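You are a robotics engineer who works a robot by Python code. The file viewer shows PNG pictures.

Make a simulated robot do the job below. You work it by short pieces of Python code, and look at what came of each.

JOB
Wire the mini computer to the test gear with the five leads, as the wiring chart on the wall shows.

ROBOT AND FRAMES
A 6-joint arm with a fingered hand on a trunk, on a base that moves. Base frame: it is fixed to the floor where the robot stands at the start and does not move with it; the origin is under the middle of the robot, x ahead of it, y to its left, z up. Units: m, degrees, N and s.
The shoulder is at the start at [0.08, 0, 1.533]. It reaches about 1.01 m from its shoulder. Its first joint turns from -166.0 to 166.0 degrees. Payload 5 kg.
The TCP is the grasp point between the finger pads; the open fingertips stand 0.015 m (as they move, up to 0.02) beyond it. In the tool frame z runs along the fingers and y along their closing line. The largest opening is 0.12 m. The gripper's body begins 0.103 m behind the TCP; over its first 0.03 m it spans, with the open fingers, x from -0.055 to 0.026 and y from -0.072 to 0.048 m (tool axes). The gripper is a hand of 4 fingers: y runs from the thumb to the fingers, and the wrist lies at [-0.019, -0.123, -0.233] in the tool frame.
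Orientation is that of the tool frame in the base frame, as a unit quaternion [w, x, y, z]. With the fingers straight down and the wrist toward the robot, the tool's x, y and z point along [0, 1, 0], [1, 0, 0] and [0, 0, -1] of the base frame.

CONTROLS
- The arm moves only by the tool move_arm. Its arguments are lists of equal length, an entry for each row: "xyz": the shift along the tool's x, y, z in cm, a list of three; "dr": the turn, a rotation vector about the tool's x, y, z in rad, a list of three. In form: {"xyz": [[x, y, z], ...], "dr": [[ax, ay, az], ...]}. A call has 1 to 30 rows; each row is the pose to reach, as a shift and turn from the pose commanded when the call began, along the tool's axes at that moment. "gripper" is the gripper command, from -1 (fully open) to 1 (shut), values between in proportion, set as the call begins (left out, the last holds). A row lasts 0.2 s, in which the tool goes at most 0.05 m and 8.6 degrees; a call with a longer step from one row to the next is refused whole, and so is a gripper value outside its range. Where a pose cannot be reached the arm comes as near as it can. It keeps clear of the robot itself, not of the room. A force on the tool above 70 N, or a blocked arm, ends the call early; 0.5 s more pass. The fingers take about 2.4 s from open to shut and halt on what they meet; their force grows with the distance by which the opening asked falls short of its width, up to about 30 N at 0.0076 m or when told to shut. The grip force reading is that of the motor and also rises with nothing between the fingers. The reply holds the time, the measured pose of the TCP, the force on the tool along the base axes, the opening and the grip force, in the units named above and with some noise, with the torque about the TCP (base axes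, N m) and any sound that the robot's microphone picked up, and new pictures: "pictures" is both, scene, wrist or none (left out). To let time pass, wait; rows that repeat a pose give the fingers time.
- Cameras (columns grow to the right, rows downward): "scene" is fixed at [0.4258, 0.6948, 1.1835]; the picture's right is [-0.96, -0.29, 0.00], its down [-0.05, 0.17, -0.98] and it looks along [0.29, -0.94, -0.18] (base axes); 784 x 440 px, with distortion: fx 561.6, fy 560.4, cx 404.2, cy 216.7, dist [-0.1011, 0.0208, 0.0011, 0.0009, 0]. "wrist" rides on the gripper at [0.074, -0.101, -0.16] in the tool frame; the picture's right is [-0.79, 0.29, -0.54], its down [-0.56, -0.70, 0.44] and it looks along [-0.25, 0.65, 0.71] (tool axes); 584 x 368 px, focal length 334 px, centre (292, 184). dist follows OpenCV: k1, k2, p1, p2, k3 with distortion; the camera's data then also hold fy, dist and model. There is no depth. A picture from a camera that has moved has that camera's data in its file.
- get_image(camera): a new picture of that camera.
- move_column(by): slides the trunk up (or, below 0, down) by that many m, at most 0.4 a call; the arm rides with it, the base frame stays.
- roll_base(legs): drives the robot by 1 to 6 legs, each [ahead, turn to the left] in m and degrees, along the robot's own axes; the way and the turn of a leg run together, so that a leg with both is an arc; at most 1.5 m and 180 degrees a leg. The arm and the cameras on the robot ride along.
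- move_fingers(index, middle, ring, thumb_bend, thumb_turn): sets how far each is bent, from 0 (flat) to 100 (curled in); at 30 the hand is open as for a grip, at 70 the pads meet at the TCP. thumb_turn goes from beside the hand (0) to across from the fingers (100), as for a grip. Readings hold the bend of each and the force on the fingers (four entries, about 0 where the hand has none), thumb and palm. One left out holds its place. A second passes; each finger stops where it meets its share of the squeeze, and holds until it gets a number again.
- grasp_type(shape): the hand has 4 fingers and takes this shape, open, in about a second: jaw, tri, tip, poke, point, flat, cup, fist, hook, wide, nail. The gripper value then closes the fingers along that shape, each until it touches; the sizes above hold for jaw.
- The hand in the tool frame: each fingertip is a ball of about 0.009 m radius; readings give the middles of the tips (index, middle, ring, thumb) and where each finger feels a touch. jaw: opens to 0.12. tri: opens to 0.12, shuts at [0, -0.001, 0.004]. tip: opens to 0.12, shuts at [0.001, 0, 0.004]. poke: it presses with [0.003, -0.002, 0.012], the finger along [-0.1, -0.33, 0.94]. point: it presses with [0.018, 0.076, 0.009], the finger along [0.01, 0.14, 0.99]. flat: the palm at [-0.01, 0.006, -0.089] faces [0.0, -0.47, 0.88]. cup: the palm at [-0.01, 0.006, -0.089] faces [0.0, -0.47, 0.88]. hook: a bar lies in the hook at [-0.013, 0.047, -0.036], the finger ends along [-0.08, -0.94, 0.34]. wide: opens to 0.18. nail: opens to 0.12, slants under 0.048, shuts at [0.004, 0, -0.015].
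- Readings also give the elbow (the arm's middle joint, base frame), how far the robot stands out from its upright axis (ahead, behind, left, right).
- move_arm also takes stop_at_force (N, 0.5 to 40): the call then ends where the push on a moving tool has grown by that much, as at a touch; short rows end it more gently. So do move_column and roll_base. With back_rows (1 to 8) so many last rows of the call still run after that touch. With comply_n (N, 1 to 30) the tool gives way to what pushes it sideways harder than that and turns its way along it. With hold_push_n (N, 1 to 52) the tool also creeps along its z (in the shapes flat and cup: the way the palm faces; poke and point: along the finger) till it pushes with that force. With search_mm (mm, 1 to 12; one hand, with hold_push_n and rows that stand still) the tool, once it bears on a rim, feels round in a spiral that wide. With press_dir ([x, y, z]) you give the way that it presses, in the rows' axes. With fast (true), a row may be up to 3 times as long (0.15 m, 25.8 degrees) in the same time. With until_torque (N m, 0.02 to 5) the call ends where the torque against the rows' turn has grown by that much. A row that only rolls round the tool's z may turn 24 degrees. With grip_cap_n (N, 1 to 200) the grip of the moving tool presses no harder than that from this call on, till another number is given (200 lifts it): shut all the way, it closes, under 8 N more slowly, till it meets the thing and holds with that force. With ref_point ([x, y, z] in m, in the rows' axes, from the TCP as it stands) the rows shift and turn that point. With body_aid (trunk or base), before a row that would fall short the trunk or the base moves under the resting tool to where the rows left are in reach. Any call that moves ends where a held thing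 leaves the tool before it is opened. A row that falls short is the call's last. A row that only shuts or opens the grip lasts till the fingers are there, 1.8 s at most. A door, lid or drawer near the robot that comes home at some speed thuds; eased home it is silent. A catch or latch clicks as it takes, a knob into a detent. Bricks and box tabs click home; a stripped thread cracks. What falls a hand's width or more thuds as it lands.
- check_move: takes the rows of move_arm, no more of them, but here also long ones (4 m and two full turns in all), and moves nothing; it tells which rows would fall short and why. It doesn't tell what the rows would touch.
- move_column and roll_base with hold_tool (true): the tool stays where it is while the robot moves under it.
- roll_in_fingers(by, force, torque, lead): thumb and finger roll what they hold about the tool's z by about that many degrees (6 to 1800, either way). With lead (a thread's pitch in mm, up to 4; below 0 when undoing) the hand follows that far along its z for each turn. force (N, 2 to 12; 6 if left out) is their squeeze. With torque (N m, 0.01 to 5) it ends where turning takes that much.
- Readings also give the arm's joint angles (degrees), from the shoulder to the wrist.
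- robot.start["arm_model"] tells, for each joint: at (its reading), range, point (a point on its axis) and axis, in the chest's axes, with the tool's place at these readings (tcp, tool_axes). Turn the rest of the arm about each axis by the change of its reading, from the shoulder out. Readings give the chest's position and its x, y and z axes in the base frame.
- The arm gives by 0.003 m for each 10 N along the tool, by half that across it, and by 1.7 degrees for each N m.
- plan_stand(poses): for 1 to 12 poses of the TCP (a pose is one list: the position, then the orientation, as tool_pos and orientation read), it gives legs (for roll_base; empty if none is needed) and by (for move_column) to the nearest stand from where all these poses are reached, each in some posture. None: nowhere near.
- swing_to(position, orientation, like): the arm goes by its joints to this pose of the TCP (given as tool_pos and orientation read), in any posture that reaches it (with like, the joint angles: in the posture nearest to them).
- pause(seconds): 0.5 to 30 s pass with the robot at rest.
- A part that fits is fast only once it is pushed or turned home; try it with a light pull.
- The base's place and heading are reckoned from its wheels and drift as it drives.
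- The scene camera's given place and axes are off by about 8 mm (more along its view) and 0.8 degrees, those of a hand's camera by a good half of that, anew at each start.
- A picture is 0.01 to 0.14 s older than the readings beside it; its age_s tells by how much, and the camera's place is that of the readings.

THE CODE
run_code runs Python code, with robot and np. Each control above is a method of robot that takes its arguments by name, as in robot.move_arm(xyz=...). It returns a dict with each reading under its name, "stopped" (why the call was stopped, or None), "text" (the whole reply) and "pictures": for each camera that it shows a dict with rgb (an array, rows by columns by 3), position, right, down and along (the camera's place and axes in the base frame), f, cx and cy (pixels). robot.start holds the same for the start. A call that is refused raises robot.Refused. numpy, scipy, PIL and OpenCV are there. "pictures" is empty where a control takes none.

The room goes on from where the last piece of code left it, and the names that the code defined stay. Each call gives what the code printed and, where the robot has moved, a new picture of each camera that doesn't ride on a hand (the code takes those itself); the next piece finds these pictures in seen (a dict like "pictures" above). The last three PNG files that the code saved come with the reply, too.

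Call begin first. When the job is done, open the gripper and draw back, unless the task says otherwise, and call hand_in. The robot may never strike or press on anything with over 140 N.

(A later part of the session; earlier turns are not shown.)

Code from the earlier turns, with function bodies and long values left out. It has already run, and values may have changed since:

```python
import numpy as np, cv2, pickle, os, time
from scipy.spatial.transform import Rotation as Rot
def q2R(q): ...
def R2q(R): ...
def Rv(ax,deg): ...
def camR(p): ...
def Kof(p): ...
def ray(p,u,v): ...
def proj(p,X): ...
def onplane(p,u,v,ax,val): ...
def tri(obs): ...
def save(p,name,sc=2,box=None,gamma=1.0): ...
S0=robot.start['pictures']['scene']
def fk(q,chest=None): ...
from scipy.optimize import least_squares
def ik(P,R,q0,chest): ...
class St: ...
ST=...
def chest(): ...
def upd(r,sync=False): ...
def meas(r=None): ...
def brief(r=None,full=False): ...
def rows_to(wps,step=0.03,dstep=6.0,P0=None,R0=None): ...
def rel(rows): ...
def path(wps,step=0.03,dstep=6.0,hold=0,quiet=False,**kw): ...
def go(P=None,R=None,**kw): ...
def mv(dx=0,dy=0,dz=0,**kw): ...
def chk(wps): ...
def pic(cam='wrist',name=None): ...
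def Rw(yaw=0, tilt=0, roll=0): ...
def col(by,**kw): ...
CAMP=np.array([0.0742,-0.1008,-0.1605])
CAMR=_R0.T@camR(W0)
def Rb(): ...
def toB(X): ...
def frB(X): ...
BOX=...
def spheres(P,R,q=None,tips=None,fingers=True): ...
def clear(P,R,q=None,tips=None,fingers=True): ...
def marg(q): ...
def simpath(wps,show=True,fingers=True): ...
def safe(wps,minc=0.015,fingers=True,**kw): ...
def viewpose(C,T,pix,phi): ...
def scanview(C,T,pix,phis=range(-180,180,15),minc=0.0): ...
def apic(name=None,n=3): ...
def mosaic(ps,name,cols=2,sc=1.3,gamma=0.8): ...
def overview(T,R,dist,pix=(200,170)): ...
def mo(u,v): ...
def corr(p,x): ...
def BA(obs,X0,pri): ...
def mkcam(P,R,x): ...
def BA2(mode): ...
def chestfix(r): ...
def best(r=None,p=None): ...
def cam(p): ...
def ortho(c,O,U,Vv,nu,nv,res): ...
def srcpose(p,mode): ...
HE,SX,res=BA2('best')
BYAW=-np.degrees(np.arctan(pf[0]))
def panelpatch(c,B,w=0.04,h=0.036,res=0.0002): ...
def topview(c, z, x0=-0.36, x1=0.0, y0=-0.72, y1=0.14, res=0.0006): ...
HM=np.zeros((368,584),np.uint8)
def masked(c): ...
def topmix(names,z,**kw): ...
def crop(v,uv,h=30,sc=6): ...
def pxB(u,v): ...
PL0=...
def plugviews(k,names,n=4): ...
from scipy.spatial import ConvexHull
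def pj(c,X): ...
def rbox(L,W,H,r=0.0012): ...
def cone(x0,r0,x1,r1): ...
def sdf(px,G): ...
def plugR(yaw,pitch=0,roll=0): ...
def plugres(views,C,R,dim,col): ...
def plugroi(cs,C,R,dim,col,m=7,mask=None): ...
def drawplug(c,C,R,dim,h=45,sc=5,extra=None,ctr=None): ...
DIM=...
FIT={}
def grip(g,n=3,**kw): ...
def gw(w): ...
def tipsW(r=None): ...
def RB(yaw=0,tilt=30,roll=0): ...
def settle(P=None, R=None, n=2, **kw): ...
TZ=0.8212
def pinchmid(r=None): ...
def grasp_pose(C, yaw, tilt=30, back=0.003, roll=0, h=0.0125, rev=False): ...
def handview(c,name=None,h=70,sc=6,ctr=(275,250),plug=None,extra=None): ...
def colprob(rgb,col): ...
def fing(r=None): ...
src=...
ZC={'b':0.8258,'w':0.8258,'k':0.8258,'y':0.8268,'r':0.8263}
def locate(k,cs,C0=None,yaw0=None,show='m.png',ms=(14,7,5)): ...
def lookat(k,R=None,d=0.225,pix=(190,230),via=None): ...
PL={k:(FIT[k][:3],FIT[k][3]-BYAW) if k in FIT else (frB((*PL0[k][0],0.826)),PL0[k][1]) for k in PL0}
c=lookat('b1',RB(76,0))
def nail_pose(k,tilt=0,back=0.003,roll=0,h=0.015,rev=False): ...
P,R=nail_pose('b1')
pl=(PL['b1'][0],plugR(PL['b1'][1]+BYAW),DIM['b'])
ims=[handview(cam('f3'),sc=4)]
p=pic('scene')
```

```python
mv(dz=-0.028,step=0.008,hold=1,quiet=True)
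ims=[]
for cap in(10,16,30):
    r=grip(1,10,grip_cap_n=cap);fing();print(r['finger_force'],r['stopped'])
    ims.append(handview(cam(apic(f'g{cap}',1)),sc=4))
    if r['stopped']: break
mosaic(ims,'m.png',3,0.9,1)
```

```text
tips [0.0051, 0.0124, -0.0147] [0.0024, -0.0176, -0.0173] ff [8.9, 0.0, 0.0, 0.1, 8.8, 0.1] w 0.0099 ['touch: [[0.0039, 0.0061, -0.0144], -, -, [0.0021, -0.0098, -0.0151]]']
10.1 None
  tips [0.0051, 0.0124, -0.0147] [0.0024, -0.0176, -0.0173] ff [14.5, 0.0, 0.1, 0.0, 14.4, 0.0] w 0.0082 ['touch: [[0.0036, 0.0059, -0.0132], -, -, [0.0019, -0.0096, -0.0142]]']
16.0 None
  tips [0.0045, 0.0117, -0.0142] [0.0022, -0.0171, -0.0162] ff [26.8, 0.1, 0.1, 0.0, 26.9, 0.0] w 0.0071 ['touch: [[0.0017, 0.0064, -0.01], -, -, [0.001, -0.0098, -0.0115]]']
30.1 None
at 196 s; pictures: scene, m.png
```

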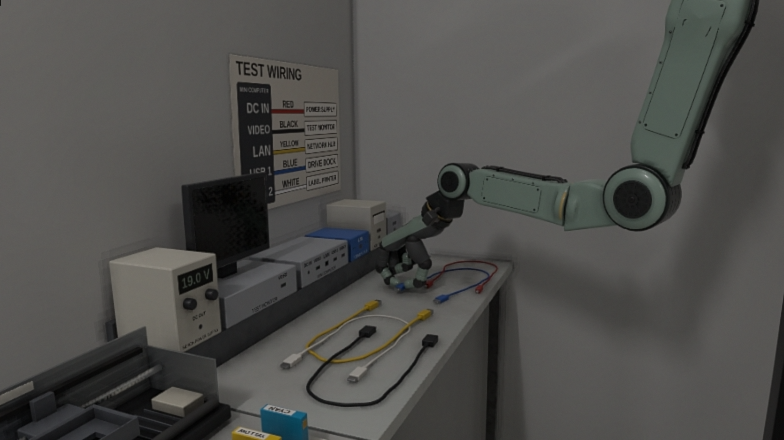

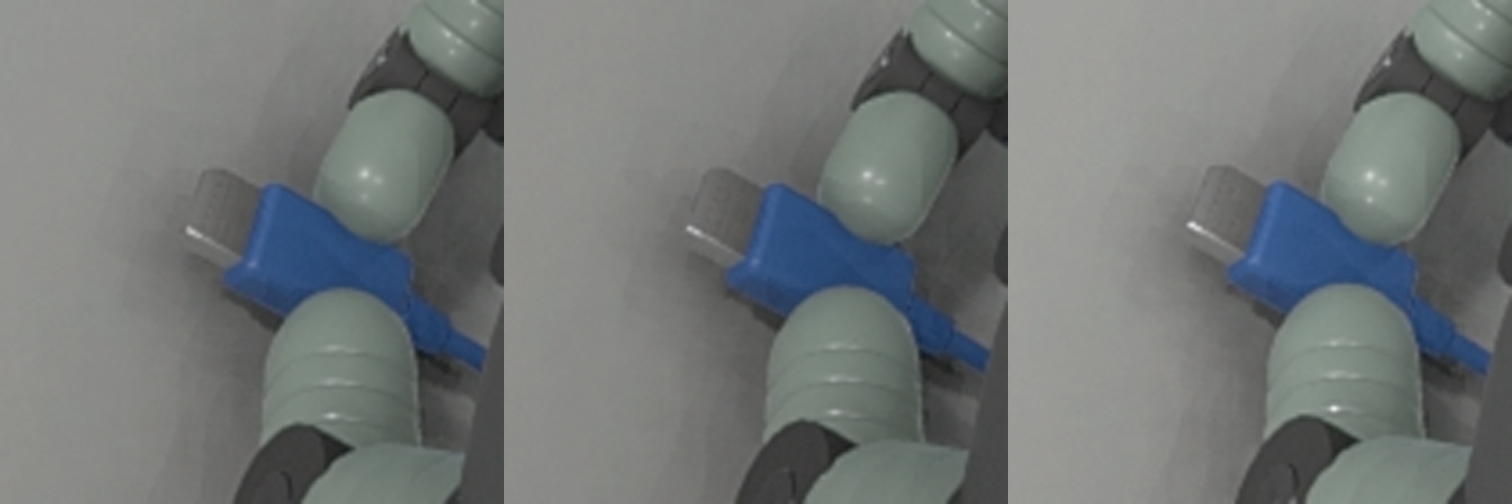

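```python
def putdown(z=None,w=0.028):
    grip(1,2,grip_cap_n=5)
    r=go(hold=4,hold_push_n=1.5,press_dir=(ST.R.T@[0,0,-1]).tolist(),quiet=True);print('down at',toB(tipsW()[[0,3]])[:,2],r['force'])
    mv(dz=0.001,quiet=True);grip(gw(w),4);mv(dz=0.035,step=0.01,quiet=True)
mv(dz=-0.006,step=0.004,quiet=True)
putdown()
upd(robot.grasp_type(shape='tip'));grip(gw(0.028),10,grip_cap_n=200);fing()
c=lookat('b1',RB(77,15));locate('b1',[c],show=None)
P,R=grasp_pose(PL['b1'][0],PL['b1'][1],15,roll=0,h=0.015)
safe([(P+[0,0,0.02],R)],quiet=True,minc=0.01)
print(settle(P,R,step=0.008));print(toB(tipsW()[[0,3]]));fing()
pl=(PL['b1'][0],plugR(PL['b1'][1]+BYAW),DIM['b'])
dn=lambda:(ST.R.T@[0,0,-1]).tolist()
r=go(hold=8,hold_push_n=4,press_dir=dn());fing();print(toB(tipsW()[[0,3]]))
ims=[handview(cam(apic('f2')),sc=4,plug=pl)]
r=go(hold=8,hold_push_n=4,press_dir=dn(),gripper=1,grip_cap_n=5);fing();print(toB(tipsW()[[0,3]]))
ims.append(handview(cam(apic('f3')),sc=4,plug=pl))
mv(dz=0.012,step=0.004,hold=2);fing()
upd(robot.pause(seconds=2));fing()
ims.append(handview(cam(apic('f4')),sc=4))
mosaic(ims,'m.png',3,0.9,1)
```

```text
down at [0.8301 0.8309] [0.3, -0.1, 1.5]
  tips [0.001, 0.0228, 0.0047] [-0.0008, -0.0241, 0.0041] ff [0.1, 0.1, 0.0, 0.0, 0.0, 0.0] w 0.0266 []
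sim: clear (0.0233, 'idx', 'table') margin 45.3 err 0.0 q [ 35.  12.   0.  88.  26. -70. -18.]
b1 [-0.1215 -0.3919  0.8258] 78.1 res 0.124
sim: clear (0.0242, 'idx', 'table') margin 46.6 err 0.0 q [ 28.  10.   0.  90.  22. -67. -12.]
[ 0.4757 -0.4799  0.2613]
[[-0.0992 -0.3995  0.8355]
 [-0.1455 -0.3918  0.8356]]
  tips [0.001, 0.0228, 0.0047] [-0.0008, -0.0241, 0.0041] ff [0.0, 0.0, 0.0, 0.0, 0.0, 0.0] w 0.0266 []
t 213.5 P [ 0.7548 -0.3862  0.8356] dP [ 1.7506 -1.2361 -7.3193] dR [ 0.   0.2 -0.1] F [1.2, 0.6, 3.3] w 0.0271 ff [0.0, 0.1, 0.1, 0.0, 3.3, 0.0] q [27.9, 10.3, 0.0, 85.5, 23.0, -63.2, -13.9]  
   >> mean force: [-0.47, -0.14, 2.31]
   >> touch: [-, -, -, [-0.007, -0.0237, 0.0144]]
   >> joints allow a turn about the tool's z of: [140.0, -90.0]
  tips [0.0012, 0.0217, 0.0052] [0.0009, -0.0212, 0.0029] ff [0.0, 0.1, 0.1, 0.0, 3.3, 0.0] w 0.0271 ['touch: [-, -, -, [-0.007, -0.0237, 0.0144]]']
[[-0.0993 -0.3998  0.8296]
 [-0.1415 -0.3919  0.8317]]
t 215.5 P [ 0.7545 -0.3865  0.8359] dP [-0.3 -0.3  0.3] dR [-0.  -0.2 -0. ] F [-1.2, 0.6, 4.5] w 0.0083 ff [4.8, 0.0, 0.0, 0.1, 7.5, 0.0] q [27.9, 10.2, 0.0, 85.7, 23.0, -63.3, -13.9]  
   >> mean force: [-1.27, -0.01, 4.38]
   >> touch: [[0.0009, 0.0069, 0.0082], -, -, [-0.0015, -0.011, 0.0091]]
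   >> joints allow a turn about the tool's z of: [140.0, -90.0]
  tips [0.0015, 0.0132, 0.0053] [0.0012, -0.016, 0.004] ff [4.8, 0.0, 0.0, 0.1, 7.5, 0.0] w 0.0083 ['touch: [[0.0009, 0.0069, 0.0082], -, -, [-0.0015, -0.011, 0.0091]]']
[[-0.1081 -0.3976  0.83  ]
 [-0.1368 -0.3922  0.8311]]
t 216.8 P [ 0.754  -0.3849  0.8467] dP [-0.5  1.6 -1.2] dR [0. 0. 0.] F [-0.6, 1.0, -0.5] w 0.0 ff [0.0, 0.0, 0.0, 0.0, 0.0, 0.0] q [27.9, 10.0, 0.0, 87.8, 22.7, -65.0, -13.1] STOP stopped in row 5: the held thing left the tool; the commanded pose is now the measured one
   >> mean force: [-0.46, -0.23, 0.82]
   >> joints allow a turn about the tool's z of: [150.0, -90.0]
   >> stopped in row 5: the held thing left the tool; the commanded pose is now the measured one
  tips [0.0034, 0.0099, 0.0048] [0.0002, -0.009, 0.0027] ff [0.0, 0.0, 0.0, 0.0, 0.0, 0.0] w 0.0 []
  tips [0.0028, 0.0066, 0.0042] [-0.0007, -0.0077, 0.0043] ff [0.0, 0.0, 0.0, 0.1, 0.0, 0.1] w 0.0 []
at 219 s; pictures: scene, m.png
```

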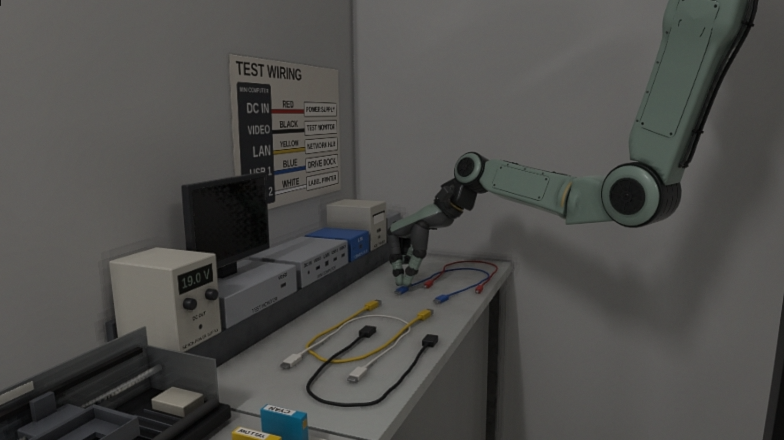

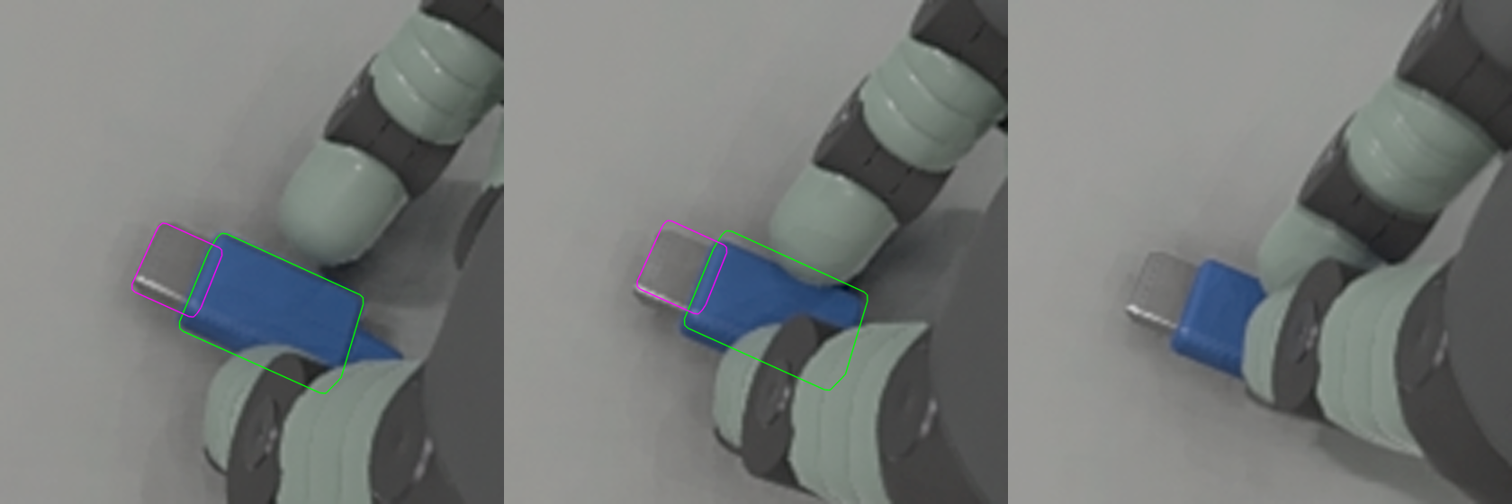

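```python
mv(dz=0.04,quiet=True)
def T3(o): 
    X,e=tri([(cam(v),*uv) for v,uv in o]);return toB(X),(e*1000).round(1)
print('mon bottom right',*T3([('v3',mo(1105,208)),('c7',mo(336,558)),('c8',mo(1076,538)),('c6',mo(1046,113))]))
print('mon bottom left',*T3([('v4',mo(311,620)),('c7',mo(18,691))]))
print('mon top left',toB(onplane(cam('v4'),*mo(503,559),0,0.97)))
print('ps top right front',toB(onplane(cam('v4'),*mo(364,582),0,frB((0,0.02,0))[0])),'bottom',toB(onplane(cam('v4'),*mo(172,643),0,frB((0,0.02,0))[0])))
print('knobs',*T3([('v4',mo(257,571)),('c8',mo(882,788))]),*T3([('v4',mo(226,486)),('c8',mo(790,872))]))
print('prn top',*T3([('v5',mo(1092,586)),('c3',mo(172,657))]))
# scene camera calibration from sockets and fingertips
Sm=dict(S0);Sm['rgb']=np.mean([pic('scene')['rgb'].astype(float) for i in range(3)],0).astype(np.uint8)
so=dict(ps=(401,653),mon=(567,570),dc=(617,545),vid=(636,536),lan=(654,527),u1=(670,519),u2=(686,510),hub=(721,492),prn=(758,474),dock=(789,458))
for k in so: print(k,proj(S0,SX[k])[0]-(np.array(so[k])/2-.25))
c=cam('d1');im=c['rgb'].copy();im=cv2.resize((255*(im/255.)**0.7).astype(np.uint8),None,fx=2,fy=2,interpolation=cv2.INTER_CUBIC)
save(Sm,'m2.png',3,(330,130,620,330),0.6)
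a=ST.pics['c2']['rgb'];b=ST.pics['c4']['rgb']
mosaic([crop('c2',mo(1180,115),60,5),crop('c4',mo(1140,715),60,5),crop('d1',(260,130),60,5),crop('v5',mo(960,912),60,5)],'m.png',2,1,0.7)
```

```text
mon bottom right [ 0.0579 -0.1843  0.947 ] [1.4 0.7 1.7 1.8]
mon bottom left [0.0532 0.0134 0.9466] [0.3 0.3]
mon top left [0.0627 0.0133 1.0871]
ps top right front [-0.0004  0.0255  0.9896] bottom [-0.0005  0.0258  0.8733]
knobs [-0.0029  0.0483  0.9349] [0.1 0.1] [-0.0026  0.0926  0.9349] [0.2 0.2]
prn top [-0.0084 -0.4968  0.9789] [3. 3.]
ps [ 5.5577 -3.8211]
mon [ 4.6555 -2.7703]
dc [ 4.7241 -2.714 ]
vid [ 4.4315 -2.7563]
lan [ 4.1691 -2.634 ]
u1 [ 4.6004 -2.8412]
u2 [ 4.4657 -2.2253]
hub [ 4.6006 -1.896 ]
prn [ 4.4937 -2.0563]
dock [ 4.5604 -1.7588]
at 221 s; pictures: scene, m2.png, m.png
```

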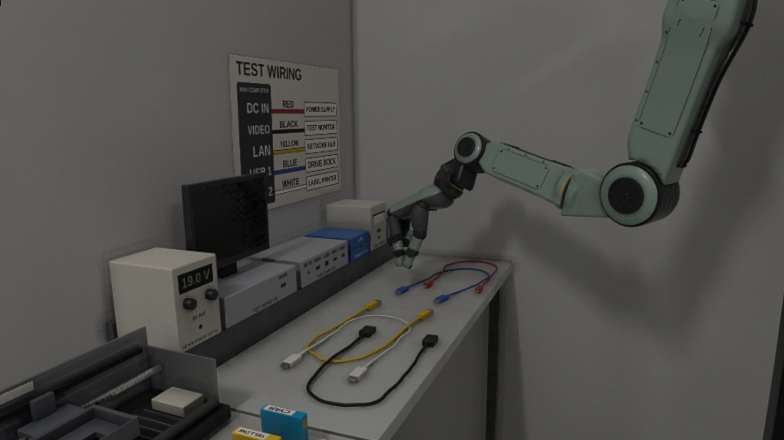

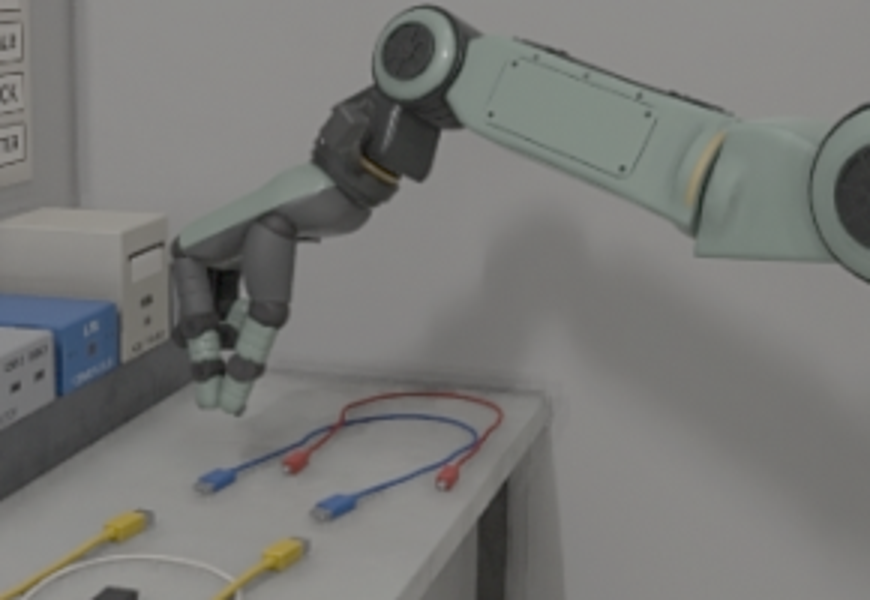

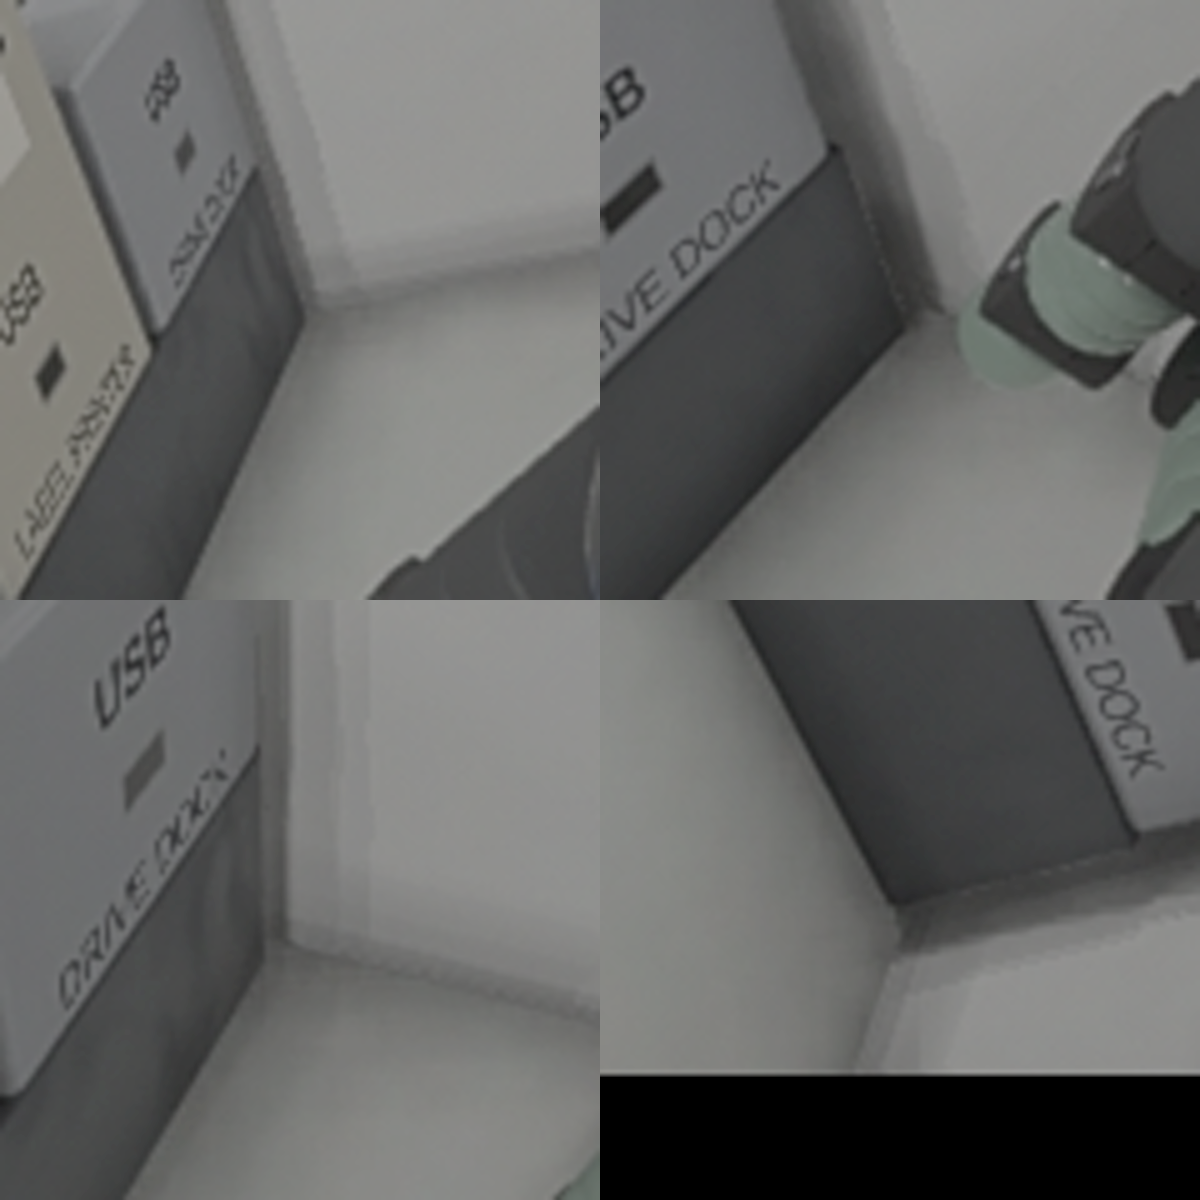

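```python
sc_ids=[k for k,p in ST.pics.items() if isinstance(k,int) and 'dist' in p];print(sc_ids)
pN=ST.pics[sc_ids[4]];pT=ST.pics[sc_ids[1]];print(pN['last']['shape'],pN['last']['fingertips'])
save(pN,'m.png',4,(250,0,620,260),0.6)
def scam(x,rgb=None):
    q=dict(S0);Rn=camR(S0)@Rot.from_rotvec(x[3:6]).as_matrix();q['position']=S0['position']+x[:3];q['right'],q['down'],q['along']=Rn.T
    if rgb is not None:q['rgb']=rgb
    return q
for p in (pN,pT):
    print(proj(S0,tipsW(p['last'])[[0,3]]),proj(S0,best(p['last'])[0]-0.02*ST.R[:,2]*0))
save(pT,'m2.png',4,(250,0,620,260),0.6)
```

```text
[30, 32, 34, 36, 38, 40, 49, 56, 64, 65, 66]
nail [[0.0047, 0.0183, -0.0148], [-0.0104, -0.0035, -0.0562], [-0.0335, -0.0076, -0.0657], [0.0023, -0.0193, -0.0171]]
[[315.723  208.8628]
 [370.5476 225.4812]] [[334.8898 239.2918]]
[[308.0908 236.6282]
 [359.4588 253.5471]] [[334.9174 239.2938]]
at 221 s; pictures: m.png, m2.png
```

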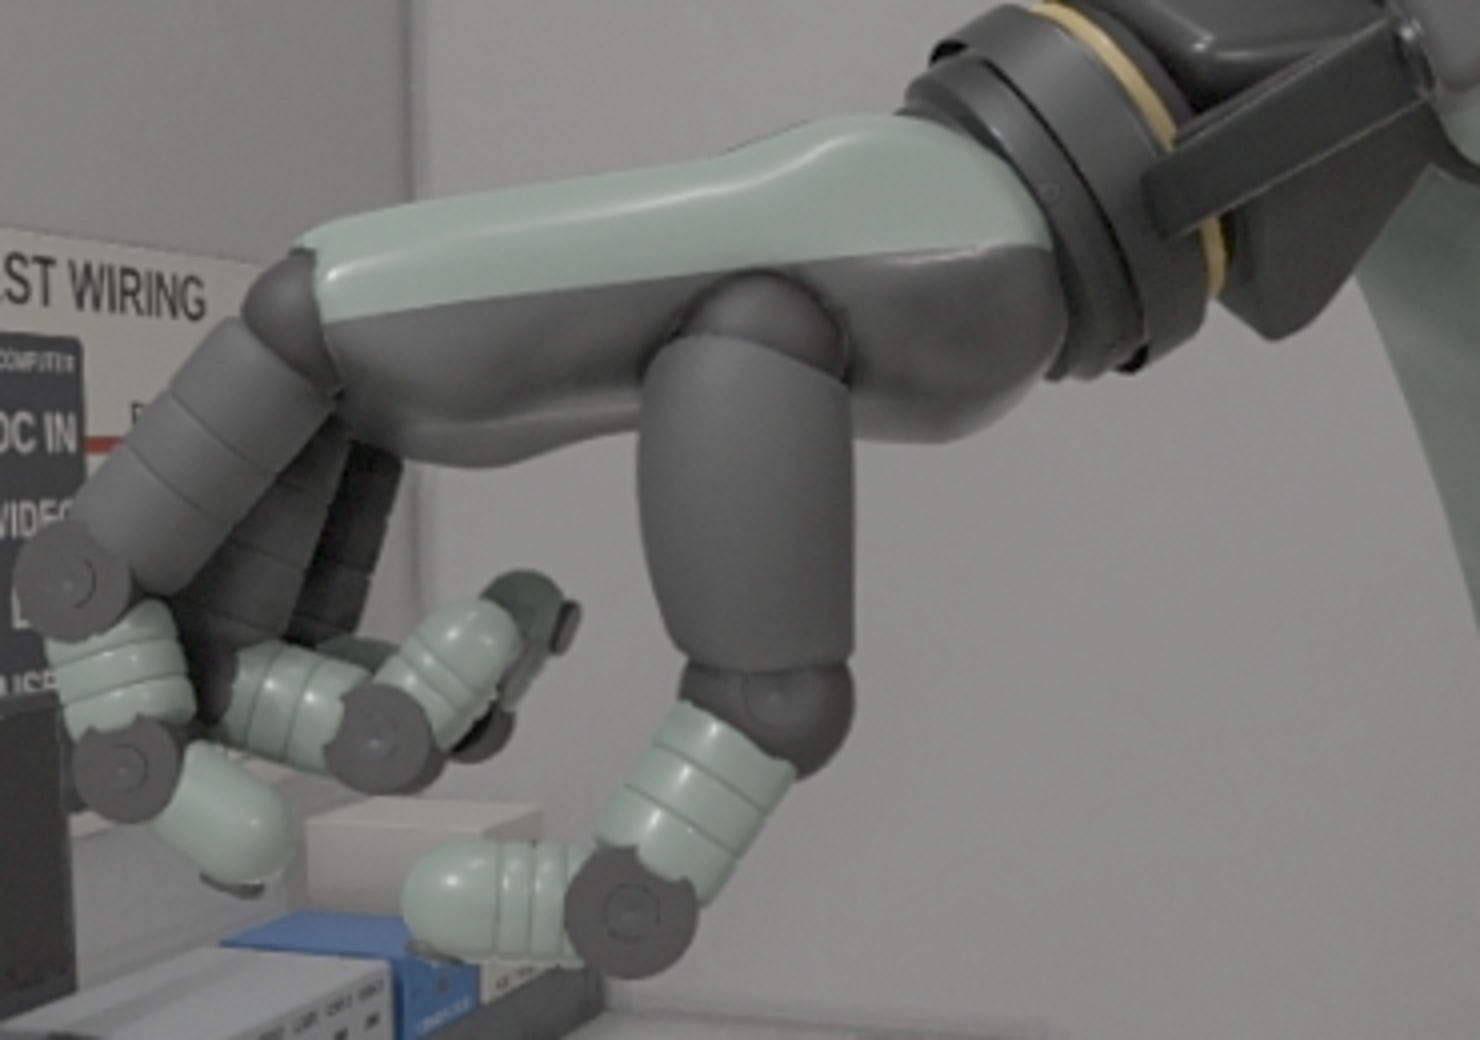

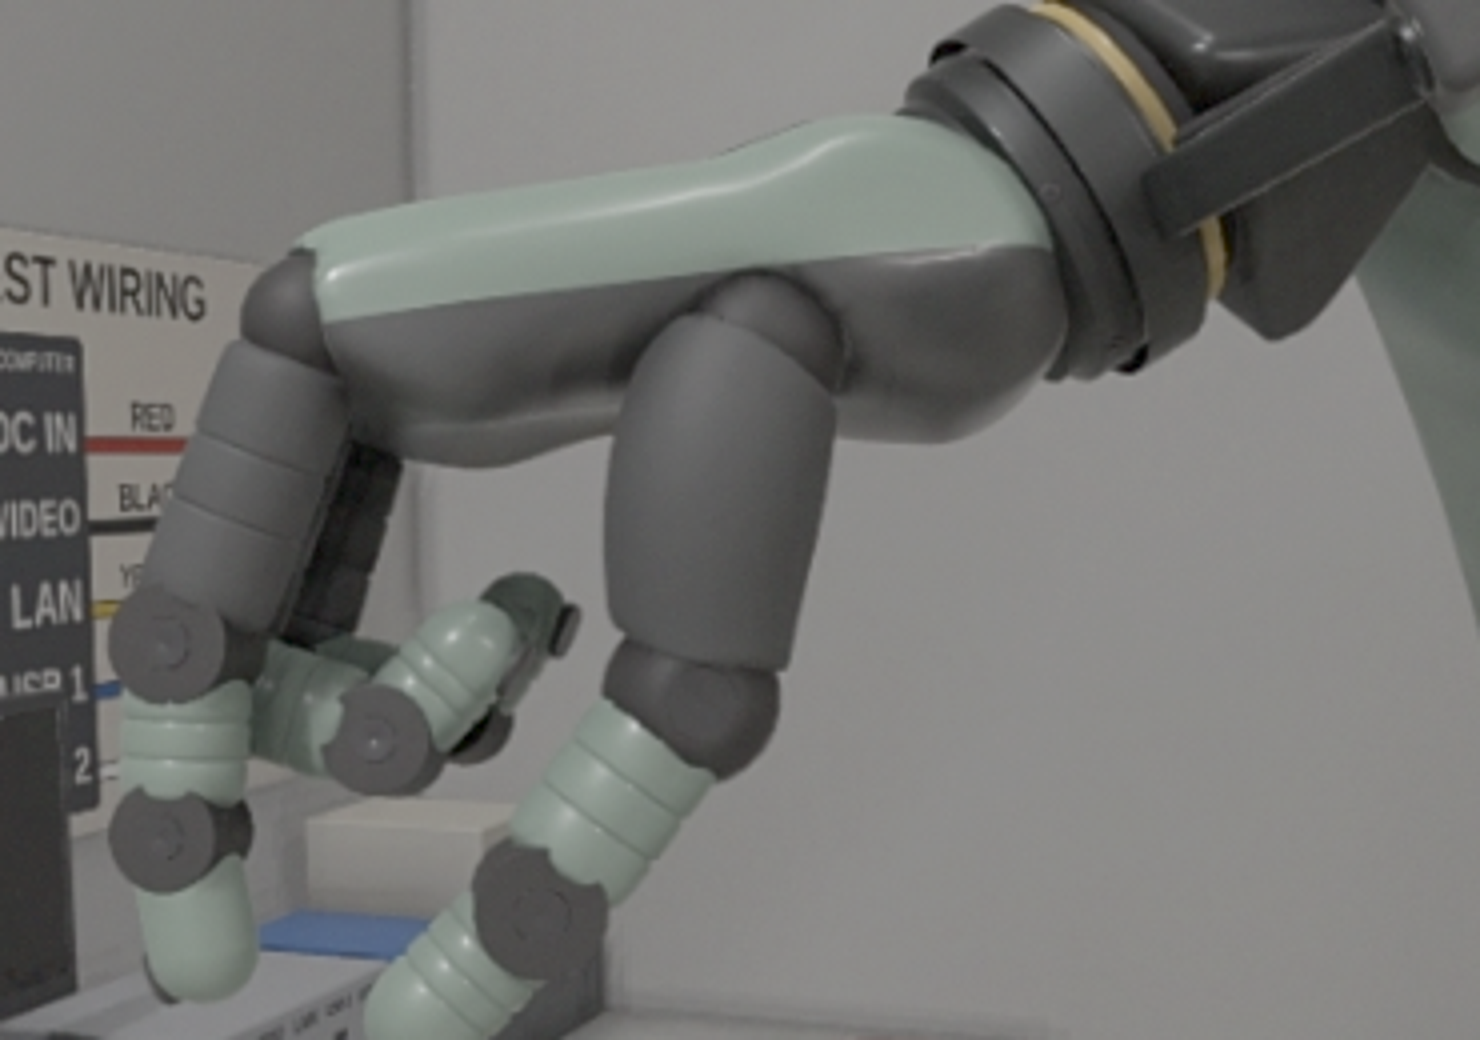

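```python
px4=lambda u,v:(250+(u+.5)/4-.5,(v+.5)/4-.5)
tn=tipsW(pN['last']);tt=tipsW(pT['last'])
pts=[SX[k] for k in so]+[tn[0],tn[3],tt[0],tn[1]]
uv=[np.array(so[k])/2-.25 for k in so]+[px4(241,830),px4(464,899),px4(203,946),px4(466,650)]
s=least_squares(lambda x:np.r_[(proj(scam(x),pts)-np.array(uv)).ravel()/0.5,x/np.r_[[.01]*3,[.02]*3]],np.zeros(6),x_scale=.01)
SCX=s.x;print(SCX,(s.fun[:-6]*.5).round(1))
SC=scam(SCX)
Pn,Rn=best(pN['last'])
def tool_at(u,v,xt):
    o,d=ray(SC,*px4(u,v));o=Rn.T@(o-Pn);d=Rn.T@d;return (o+d*(xt-o[0])/d[0])*1000
for n,(u,v,xt) in dict(PIPc=(72,581,.016),PIPout=(16,563,.016),DIPc=(126,770,.014),DIPout=(74,755,.014),DIPlow=(108,820,.014),MCP=(243,300,.014),nailI0=(200,877,.005),nailI1=(262,892,.005),ballI=(241,830,.0047),thIP=(630,912,.012),thIPlow=(610,975,.012),thIPout=(695,935,.012),thMP=(850,730,.01),nailT0=(408,947,.008),nailT1=(462,962,.008),thball=(464,899,.002),midDIPlow=(375,793,-.005),tipPIP=(110,630,.014),tipDIP=(110,820,.012),thbase=(760,320,.02)).items(): print(n,tool_at(u,v,xt).round(1))
```

```text
[ 0.0018 -0.0062 -0.0043  0.0057  0.0075  0.0068] [-0.4 -0.2 -0.2  0.   0.1 -0.1 -0.2 -0.2 -0.4 -0.2  0.1 -0.4  0.   0.1  0.3  0.4  0.2  0.1  0.3  0.3 -0.4  0.7 -0.1  0.   1.5  0.1 -0.8 -0.8]
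PIPc [ 16.   55.  -43.5]
PIPout [ 16.   64.5 -43.2]
DIPc [ 14.   36.9 -18.4]
DIPout [ 14.   45.6 -17.8]
DIPlow [ 14.   36.9 -10. ]
MCP [ 14.   45.4 -94.8]
nailI0 [ 5.  21.8 -5.9]
nailI1 [ 5.  11.5 -7.1]
ballI [  4.7  18.2 -15.3]
thIP [ 12.  -45.4 -24.6]
thIPlow [ 12.  -45.9 -14.2]
thIPout [ 12.  -56.2 -24.7]
thMP [ 10.  -68.1 -63.4]
nailT0 [  8.  -14.1  -7.1]
nailT1 [  8.  -23.   -7.9]
thball [  2.  -19.3 -17.1]
midDIPlow [ -5.    1.2 -28.2]
tipPIP [ 14.   47.1 -38.3]
tipDIP [ 12.   37.1 -10. ]
thbase [  20.   -33.  -117.5]
at 221 s; pictures: none, as the robot has not moved
```

```python
TZ=0.8205
BOX.update(table=[(-0.293,-0.72,0),(0.3,1.2,TZ)],ps=[(0,0.025,0),(0.14,0.116,0.991)],knob1=[(-0.014,0.038,0.925),(0,0.058,0.945)],knob2=[(-0.014,0.083,0.925),(0,0.103,0.945)],mon=[(0.052,-0.186,0),(0.1,0.015,1.09)],prn=[(0,-0.605,0),(0.14,-0.498,0.98)],side=[(-2,-1,0),(0.5,-0.703,2)])
src=r'''
def spheres(P,R,q=None,tips=None,fingers=True):
    tips=np.array(ST.last['fingertips'] if tips is None else tips);S=[]
    nail=ST.last['shape']=='nail'
    L=[('cam',CAMP+np.array([0.003,0,-0.004]),0.024),('stalk',(0.035,-0.085,-0.165),0.015),('palm',(-0.02,-0.012,-0.125),0.045),('mcp',(0.013,0.036,-0.095),0.013),('mcpR',(-0.042,0.036,-0.095),0.014),('knR',(-0.038,0.036,-0.055),0.012),('knR2',(-0.036,0.003,-0.045),0.011),('knM',(-0.012,0.001,-0.039),0.011),('thb',(0.008,-0.042,-0.1),0.02),('flange',(-0.019,-0.07,-0.165),0.044),('wr',(-0.019,-0.123,-0.233),0.07)]
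    if fingers:
        L+=[('idx',tips[0],0.0085),('thumb',tips[3],0.0098)]
        if nail and ST.last['gripper_width']<0.05: L+=[('pip',(0.01,0.044+0.6*tips[0][1],-0.0435),0.011),('dip',tips[0]+[0.002,0.0187,-0.003],0.010),('thip',tips[3]+[0,-0.026,-0.0075],0.012),('thmp',(0.003,-0.057,-0.062),0.013)]
        else: L+=[('pip',(0.008,0.026+0.66*tips[0][1],-0.038),0.011),('dip',tips[0]+[0.002,0.0105,-0.015],0.010),('thip',tips[3]+[0,-0.012,-0.024],0.012),('thmp',(0.003,-0.033+0.6*tips[3][1],-0.062),0.013)]
    S=[(n,P+R@np.array(t),r) for n,t,r in L]
    if q is not None:
        _,_,pts=fk(q,chest())
        for a in np.linspace(0,0.8,5): S.append(('fore',pts[3]*(1-a)+pts[5]*a,0.07))
    return S
dn=lambda:(ST.R.T@[0,0,-1]).tolist()
def fing(r=None):
    r=r or ST.last;print('  tips',r['fingertips'][0],r['fingertips'][3],'ff',r['finger forces'],'w',r['gripper_width'],[l for l in r['text'].split('\n') if l.startswith('touch')],r['stopped'] or '')
def nail_pose(k,tilt=0,back=0.003,roll=0,h=0.015,rev=False):
    C,yaw=PL[k];ax=Rv([0,0,1],yaw+BYAW)@[1,0,0]
    R=RB(yaw+(180 if rev else 0),tilt,roll);m=np.array([0.0035,-0.001,-0.0155])
    P=np.array(C)-ax*back-R@m;P[2]=TZ+h-(R@m)[2]
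    return P,R
def nailpick(k,tilt=15,back=0.004,roll=0,rev=False,cap=10,lift=0.012,w=None,out='m.png'):
    P,R=nail_pose(k,tilt,back,roll,0.014,rev)
    safe([(P+[0,0,0.02],R)],quiet=True,minc=0.008)
    settle(P,R,step=0.008)
    pl=(PL[k][0],plugR(PL[k][1]+BYAW),DIM[k[0]])
    go(hold=6,hold_push_n=3,press_dir=dn(),quiet=True);fing();print('  z',tipsW()[[0,3],2])
    ims=[handview(cam(apic(n=1)),sc=4,plug=pl)]
    go(hold=8,hold_push_n=3,press_dir=dn(),gripper=1,grip_cap_n=5,quiet=True);fing();print('  z',tipsW()[[0,3],2])
    ims.append(handview(cam(apic(n=1)),sc=4,plug=pl))
    r=mv(dz=lift,step=0.004,hold=1,quiet=True);fing()
    if not r['stopped'] and cap>5: grip(1,6,grip_cap_n=cap);fing()
    ims.append(handview(cam(apic('held')),sc=4))
    mosaic(ims,out,3,0.9,1)
def putdown(w=0.028,up=0.035):
    grip(1,2,grip_cap_n=5)
    r=go(hold=4,hold_push_n=1.5,press_dir=dn(),quiet=True);print('down at',toB(tipsW()[[0,3]])[:,2],r['force'])
    mv(dz=0.001,quiet=True);grip(gw(w),4);mv(dz=up,step=0.01,quiet=True)
'''
open('lib8.py','w').write(src); exec(src)
upd(robot.grasp_type(shape='nail'));grip(gw(0.027),10,grip_cap_n=200);fing()
c=lookat('b1',RB(78,15));locate('b1',[c],show=None)
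nailpick('b1',15,0.004,cap=16)
```

```text
tips [0.0043, 0.0238, -0.0156] [0.0027, -0.0233, -0.0169] ff [0.0, 0.0, 0.0, 0.1, 0.0, 0.0] w 0.0277 [] 
sim: clear (0.0517, 'thumb', 'table') margin 44.4 err 0.0 q [ 35.  12.   0.  88.  26. -70. -19.]
b1 [-0.1226 -0.3905  0.8258] 80.9 res 0.124
sim: clear (0.0253, 'thumb', 'table') margin 47.4 err 0.0 q [ 28.  11.   0.  86.  25. -65. -17.]
  tips [0.0043, 0.0238, -0.0156] [0.0025, -0.023, -0.0168] ff [0.7, 0.1, 0.0, 0.0, 3.6, 0.0] w 0.0278 ['touch: [[-0.0022, 0.0166, -0.0073], -, -, [-0.0012, -0.0202, -0.0065]]'] 
  z [0.8286 0.8294]
  tips [0.0051, 0.0132, -0.0139] [0.0024, -0.0175, -0.0167] ff [4.7, 0.0, 0.1, 0.0, 6.6, 0.0] w 0.0106 ['touch: [[0.0043, 0.0064, -0.0126], -, -, [0.0003, -0.0098, -0.0123]]'] 
  z [0.8269 0.829 ]
  tips [0.0051, 0.0132, -0.0139] [0.0024, -0.0175, -0.0167] ff [3.0, 0.0, 0.0, 0.0, 2.9, 0.0] w 0.01 ['touch: [[0.0043, 0.006, -0.0139], -, -, [0.0034, -0.0103, -0.0145]]'] 
  tips [0.0052, 0.0121, -0.0134] [0.0029, -0.017, -0.0175] ff [6.5, 0.0, 0.1, 0.0, 6.4, 0.1] w 0.0099 ['touch: [[0.0042, 0.0061, -0.0127], -, -, [0.0028, -0.0103, -0.0147]]']
at 239 s; pictures: scene, m.png
```

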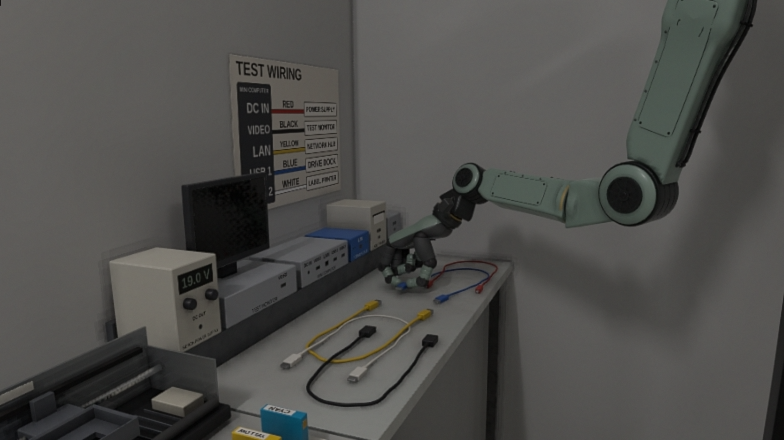

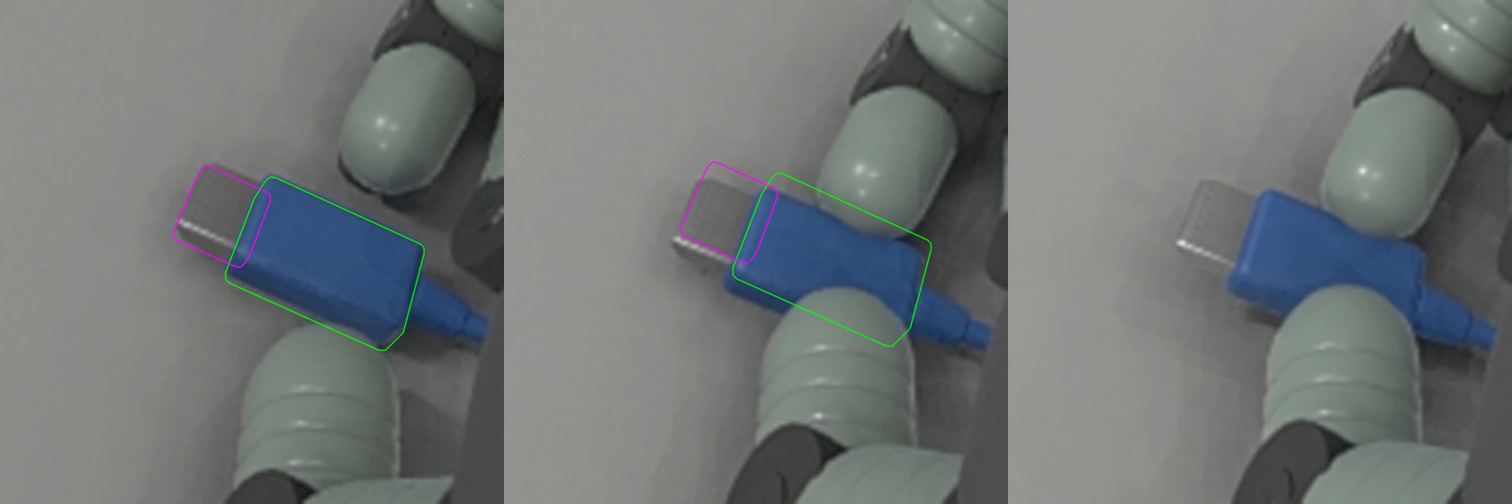

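```python
src=r'''
from scipy.ndimage import gaussian_filter
def planes(pts):
    e=ConvexHull(pts).equations;_,i=np.unique(np.round(e*[1,1,1,1e3],4),axis=0,return_index=True);return e[i]
def ring(x,w,h,r):
    a=np.radians([0,30,60,90]);return np.array([(x,sy*(w/2-r+r*np.cos(t)),sz*(h/2-r+r*np.sin(t))) for sy in(1,-1) for sz in(1,-1) for t in a])
# M: L W H l w h rb chamferlen chamferin bootr0 bootr1 bootlen
def parts(M,col):
    L,W,H,l,w,h,rb,cl,ci,r0,r1,lb=M
    rn=w/2*0.999 if col=='r' else 0.0006
    nose=np.r_[ring(L/2-.001,w,h,rn),ring(L/2+l-cl,w,h,rn),ring(L/2+l,w-2*ci,h-2*ci,rn-ci if col=='r' else rn)]
    return [rbox(L,W,H,rb),nose,cone(-L/2+.001,r0,-L/2-lb,r1)]
class View:
    def __init__(s,c,C,R,M,col,margin=5,masks=(),ss=3,hm=False):
        s.c=c;s.ss=ss;px=pj(c,C+np.vstack(parts(M,col))@R.T)
        lo=np.maximum(np.floor(px.min(0))-margin-2,0).astype(int);hi=np.minimum(np.ceil(px.max(0))+margin+2,[583,367]).astype(int)
        s.lo=lo;s.w,s.h=hi-lo+1
        u=lo[0]+(np.arange(s.w*ss)+.5)/ss-.5;v=lo[1]+(np.arange(s.h*ss)+.5)/ss-.5;U,V=np.meshgrid(u,v)
        s.D=(np.stack([(U.ravel()-c['cx'])/c['f'],(V.ravel()-c['cy'])/c['f'],np.ones(U.size)],1)@np.stack([c['right'],c['down'],c['along']])).astype(np.float32)
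        U,V=np.meshgrid(np.arange(lo[0],hi[0]+1),np.arange(lo[1],hi[1]+1));G=np.stack([U.ravel(),V.ravel()],1).astype(float)
        m=np.min([sdf(pj(c,C+p@R.T),G) for p in parts(M,col)],0)<margin
        m&=sdf(pj(c,C+cone(-M[0]/2-M[11]+.0015,.006,-M[0]/2-M[11]-.012,.008)@R.T),G)>0
        for pts in masks: m&=sdf(pj(c,pts),G)>0
        if hm: m&=HM[V.ravel(),U.ravel()]==0
        s.m=m;s.img=c['rgb'][lo[1]:hi[1]+1,lo[0]:hi[0]+1].reshape(-1,3).astype(float);s.y=s.img[m]
        g=(G-G.mean(0))/max(s.w,s.h)*2;s.poly=np.stack([g[:,0]**i*g[:,1]**j for i in range(4) for j in range(4-i)],1)
        s.act=np.where(np.kron(cv2.dilate(m.reshape(s.h,s.w).astype(np.uint8),np.ones((5,5))),np.ones((ss,ss))).ravel()>0)[0];s.wt=None
    def design(s,C,R,PLs):
        o=((s.c['position']-C)@R).astype(np.float32);D=s.D[s.act]@R.astype(np.float32);n=len(D)
        tb=np.full(n,np.inf,np.float32);idb=np.full(n,-1);N=np.zeros((n,3),np.float32)
        for k,e in enumerate(PLs):
            e=e.astype(np.float32);den=D@e[:,:3].T;t=-(e[:,:3]@o+e[:,3])/den
            ti=np.where(den<0,t,-np.inf);j=ti.argmax(1);t0=ti[np.arange(n),j];t1=np.where(den>0,t,np.inf).min(1)
            hit=(t0<t1)&(t0<tb);tb[hit]=t0[hit];idb[hit]=k;N[hit]=e[j[hit],:3]
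        x,y,z=N.T;X=o+D*np.where(idb>=0,tb,0)[:,None]
        sh=[np.ones(n),x,y,z,x*y,x*z,y*z,x*x,y*y];F=[]
        for k,b in enumerate((sh+[X[:,0]*50,X[:,1]*50],sh+[X[:,0]*50],sh[:4])): F+=[(idb==k)*f for f in b]
        F.append(idb>=0);A=np.zeros((s.h*s.ss*s.w*s.ss,len(F)),np.float32);A[s.act]=np.stack(F,1)
        A=A.reshape(s.h,s.ss,s.w,s.ss,-1).mean((1,3));A=cv2.GaussianBlur(A,(0,0),0.6).reshape(s.h*s.w,-1)
        return np.c_[A[:,:-1],(1-A[:,-1:])*s.poly]
    def res(s,C,R,PLs,full=False):
        A=s.design(C,R,PLs);a=A[s.m];w=np.ones(len(a)) if s.wt is None else s.wt
        aw=a*w[:,None];co=np.linalg.solve(aw.T@aw+0.02*np.eye(a.shape[1]),aw.T@(s.y*w[:,None]))
        r=a@co-s.y
        if full: return (A@co).reshape(s.h,s.w,3),r
        return (r*w[:,None]).ravel()
    def reweight(s,C,R,PLs,k=6):
        r=np.sqrt((s.res(C,R,PLs,True)[1]**2).mean(1));s.wt=1/np.sqrt(1+(r/k)**2)
    def show(s,C,R,M,col,sc=5):
        PLs=[planes(p) for p in parts(M,col)];ren=s.res(C,R,PLs,True)[0];img=s.img.reshape(s.h,s.w,3);ren[~s.m.reshape(s.h,s.w)]=0
        up=lambda a:cv2.resize((255*(np.clip(a,0,255)/255)**0.7).astype(np.uint8),None,fx=sc,fy=sc,interpolation=cv2.INTER_CUBIC)
        im=up(img);im2=im.copy()
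        for p,cl in zip(parts(M,col),((0,255,0),(255,0,255),(0,255,255))):
            px=(pj(s.c,C+p@R.T)-s.lo+.5)*sc-.5;cv2.polylines(im2,[(px[ConvexHull(px).vertices]*16).astype(np.int32)],True,cl,1,cv2.LINE_AA,4)
        return np.hstack([im,up(ren),im2])
def gn(f,x,step,iters=8,hook=None):
    x=np.array(x,float);step=np.array(step,float);lam=1e-3
    for it in range(iters):
        if hook and it>=2: hook(x)
        r=f(x);J=np.stack([(f(x+step*e)-f(x-step*e))/2 for e in np.eye(len(x))],1);H=J.T@J;g=J.T@r
        for k in range(5):
            d=-np.linalg.solve(H+lam*np.diag(np.diag(H)),g);r2=f(x+d*step)
            if r2@r2<r@r: x=x+d*step;lam/=3;break
            lam*=10
        else:
            lam=1e-3
            if it>2: break
        if it>2 and np.abs(d).max()<0.15: break
    return x,np.sqrt(np.diag(np.linalg.inv(H)))*step,r.std()
'''
open('lib9.py','w').write(src); exec(src)
HELD1=ST.pics['held']
mv(dz=-0.006,step=0.004,quiet=True);putdown()
MOD={'b':np.array([26.8,16,8,9.5,12,4.5,1.2,1.5,.8,3.4,2.4,9])/1000}
def fitdims(k,names,M,free,x0=None):
    col=k[0];cs=[cam(v) for v in names];x0=FIT[k][:4] if x0 is None else x0
    vs_=[View(c,x0[:3],plugR(x0[3]),M,col,4,hm=False) for c in cs];n=len(vs_)
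    def unp(x):
        m=M.copy();m[free]=x[4:4+len(free)];return m,x[4+len(free):].reshape(n,2)
    def pose(x,v,d): return x[:3]+d[0]*v.c['right']+d[1]*v.c['down'],plugR(x[3])
    def f(x):
        m,d=unp(x);P_=[planes(p) for p in parts(m,col)]
        return np.r_[np.concatenate([v.res(*pose(x,v,dd),P_) for v,dd in zip(vs_,d)])/12,d.ravel()/0.0004,(m-M)/0.001]
    def hook(x):
        m,d=unp(x);P_=[planes(p) for p in parts(m,col)]
        for v,dd in zip(vs_,d): v.reweight(*pose(x,v,dd),P_,10)
    x,sd,r=gn(f,np.r_[x0,M[free],np.zeros(2*n)],[.0002]*3+[.5]+[.0002]*(len(free)+2*n),7,hook)
    m,d=unp(x);print(k,toB(x[:3]),round(x[3]-BYAW,1),'M',(m*1000).round(2),'d',(d.ravel()*1000).round(1),r*12)
    return m,[v.show(*pose(x,v,dd),m,col,4) for v,dd in zip(vs_,d)]
t=time.time()
m,ims=fitdims('b1',['t1','t2','t6'],MOD['b'],[0,1,2,3,4,5,6,9,10]);print(time.time()-t)
m2,ims2=fitdims('b2',['t1','t2','t6'],MOD['b'],[0,1,2,3,4,5,6,9,10])
mosaic(ims+ims2,'m.png',2,0.6,1)
```

```text
down at [0.8296 0.8305] [-0.2, 0.2, 0.1]
b1 [-0.1107 -0.3953  0.826 ] 74.3 M [27.62 15.06  8.3   8.89 11.69  4.75  1.53  1.5   0.8   3.79  3.36  9.  ] d [-0.1 -0.3  0.3  0.8 -1.1  0.2] 3.6579074190749186
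16.266101360321045
b2 [-0.2158 -0.3653  0.8263] 73.8 M [27.53 15.32  8.71  8.34 11.86  4.71  1.51  1.5   0.8   3.73  3.21  9.  ] d [-1.2 -0.2 -0.1  0.4 -1.1  0.5] 3.560294611253996
at 245 s; pictures: scene, m.png
```

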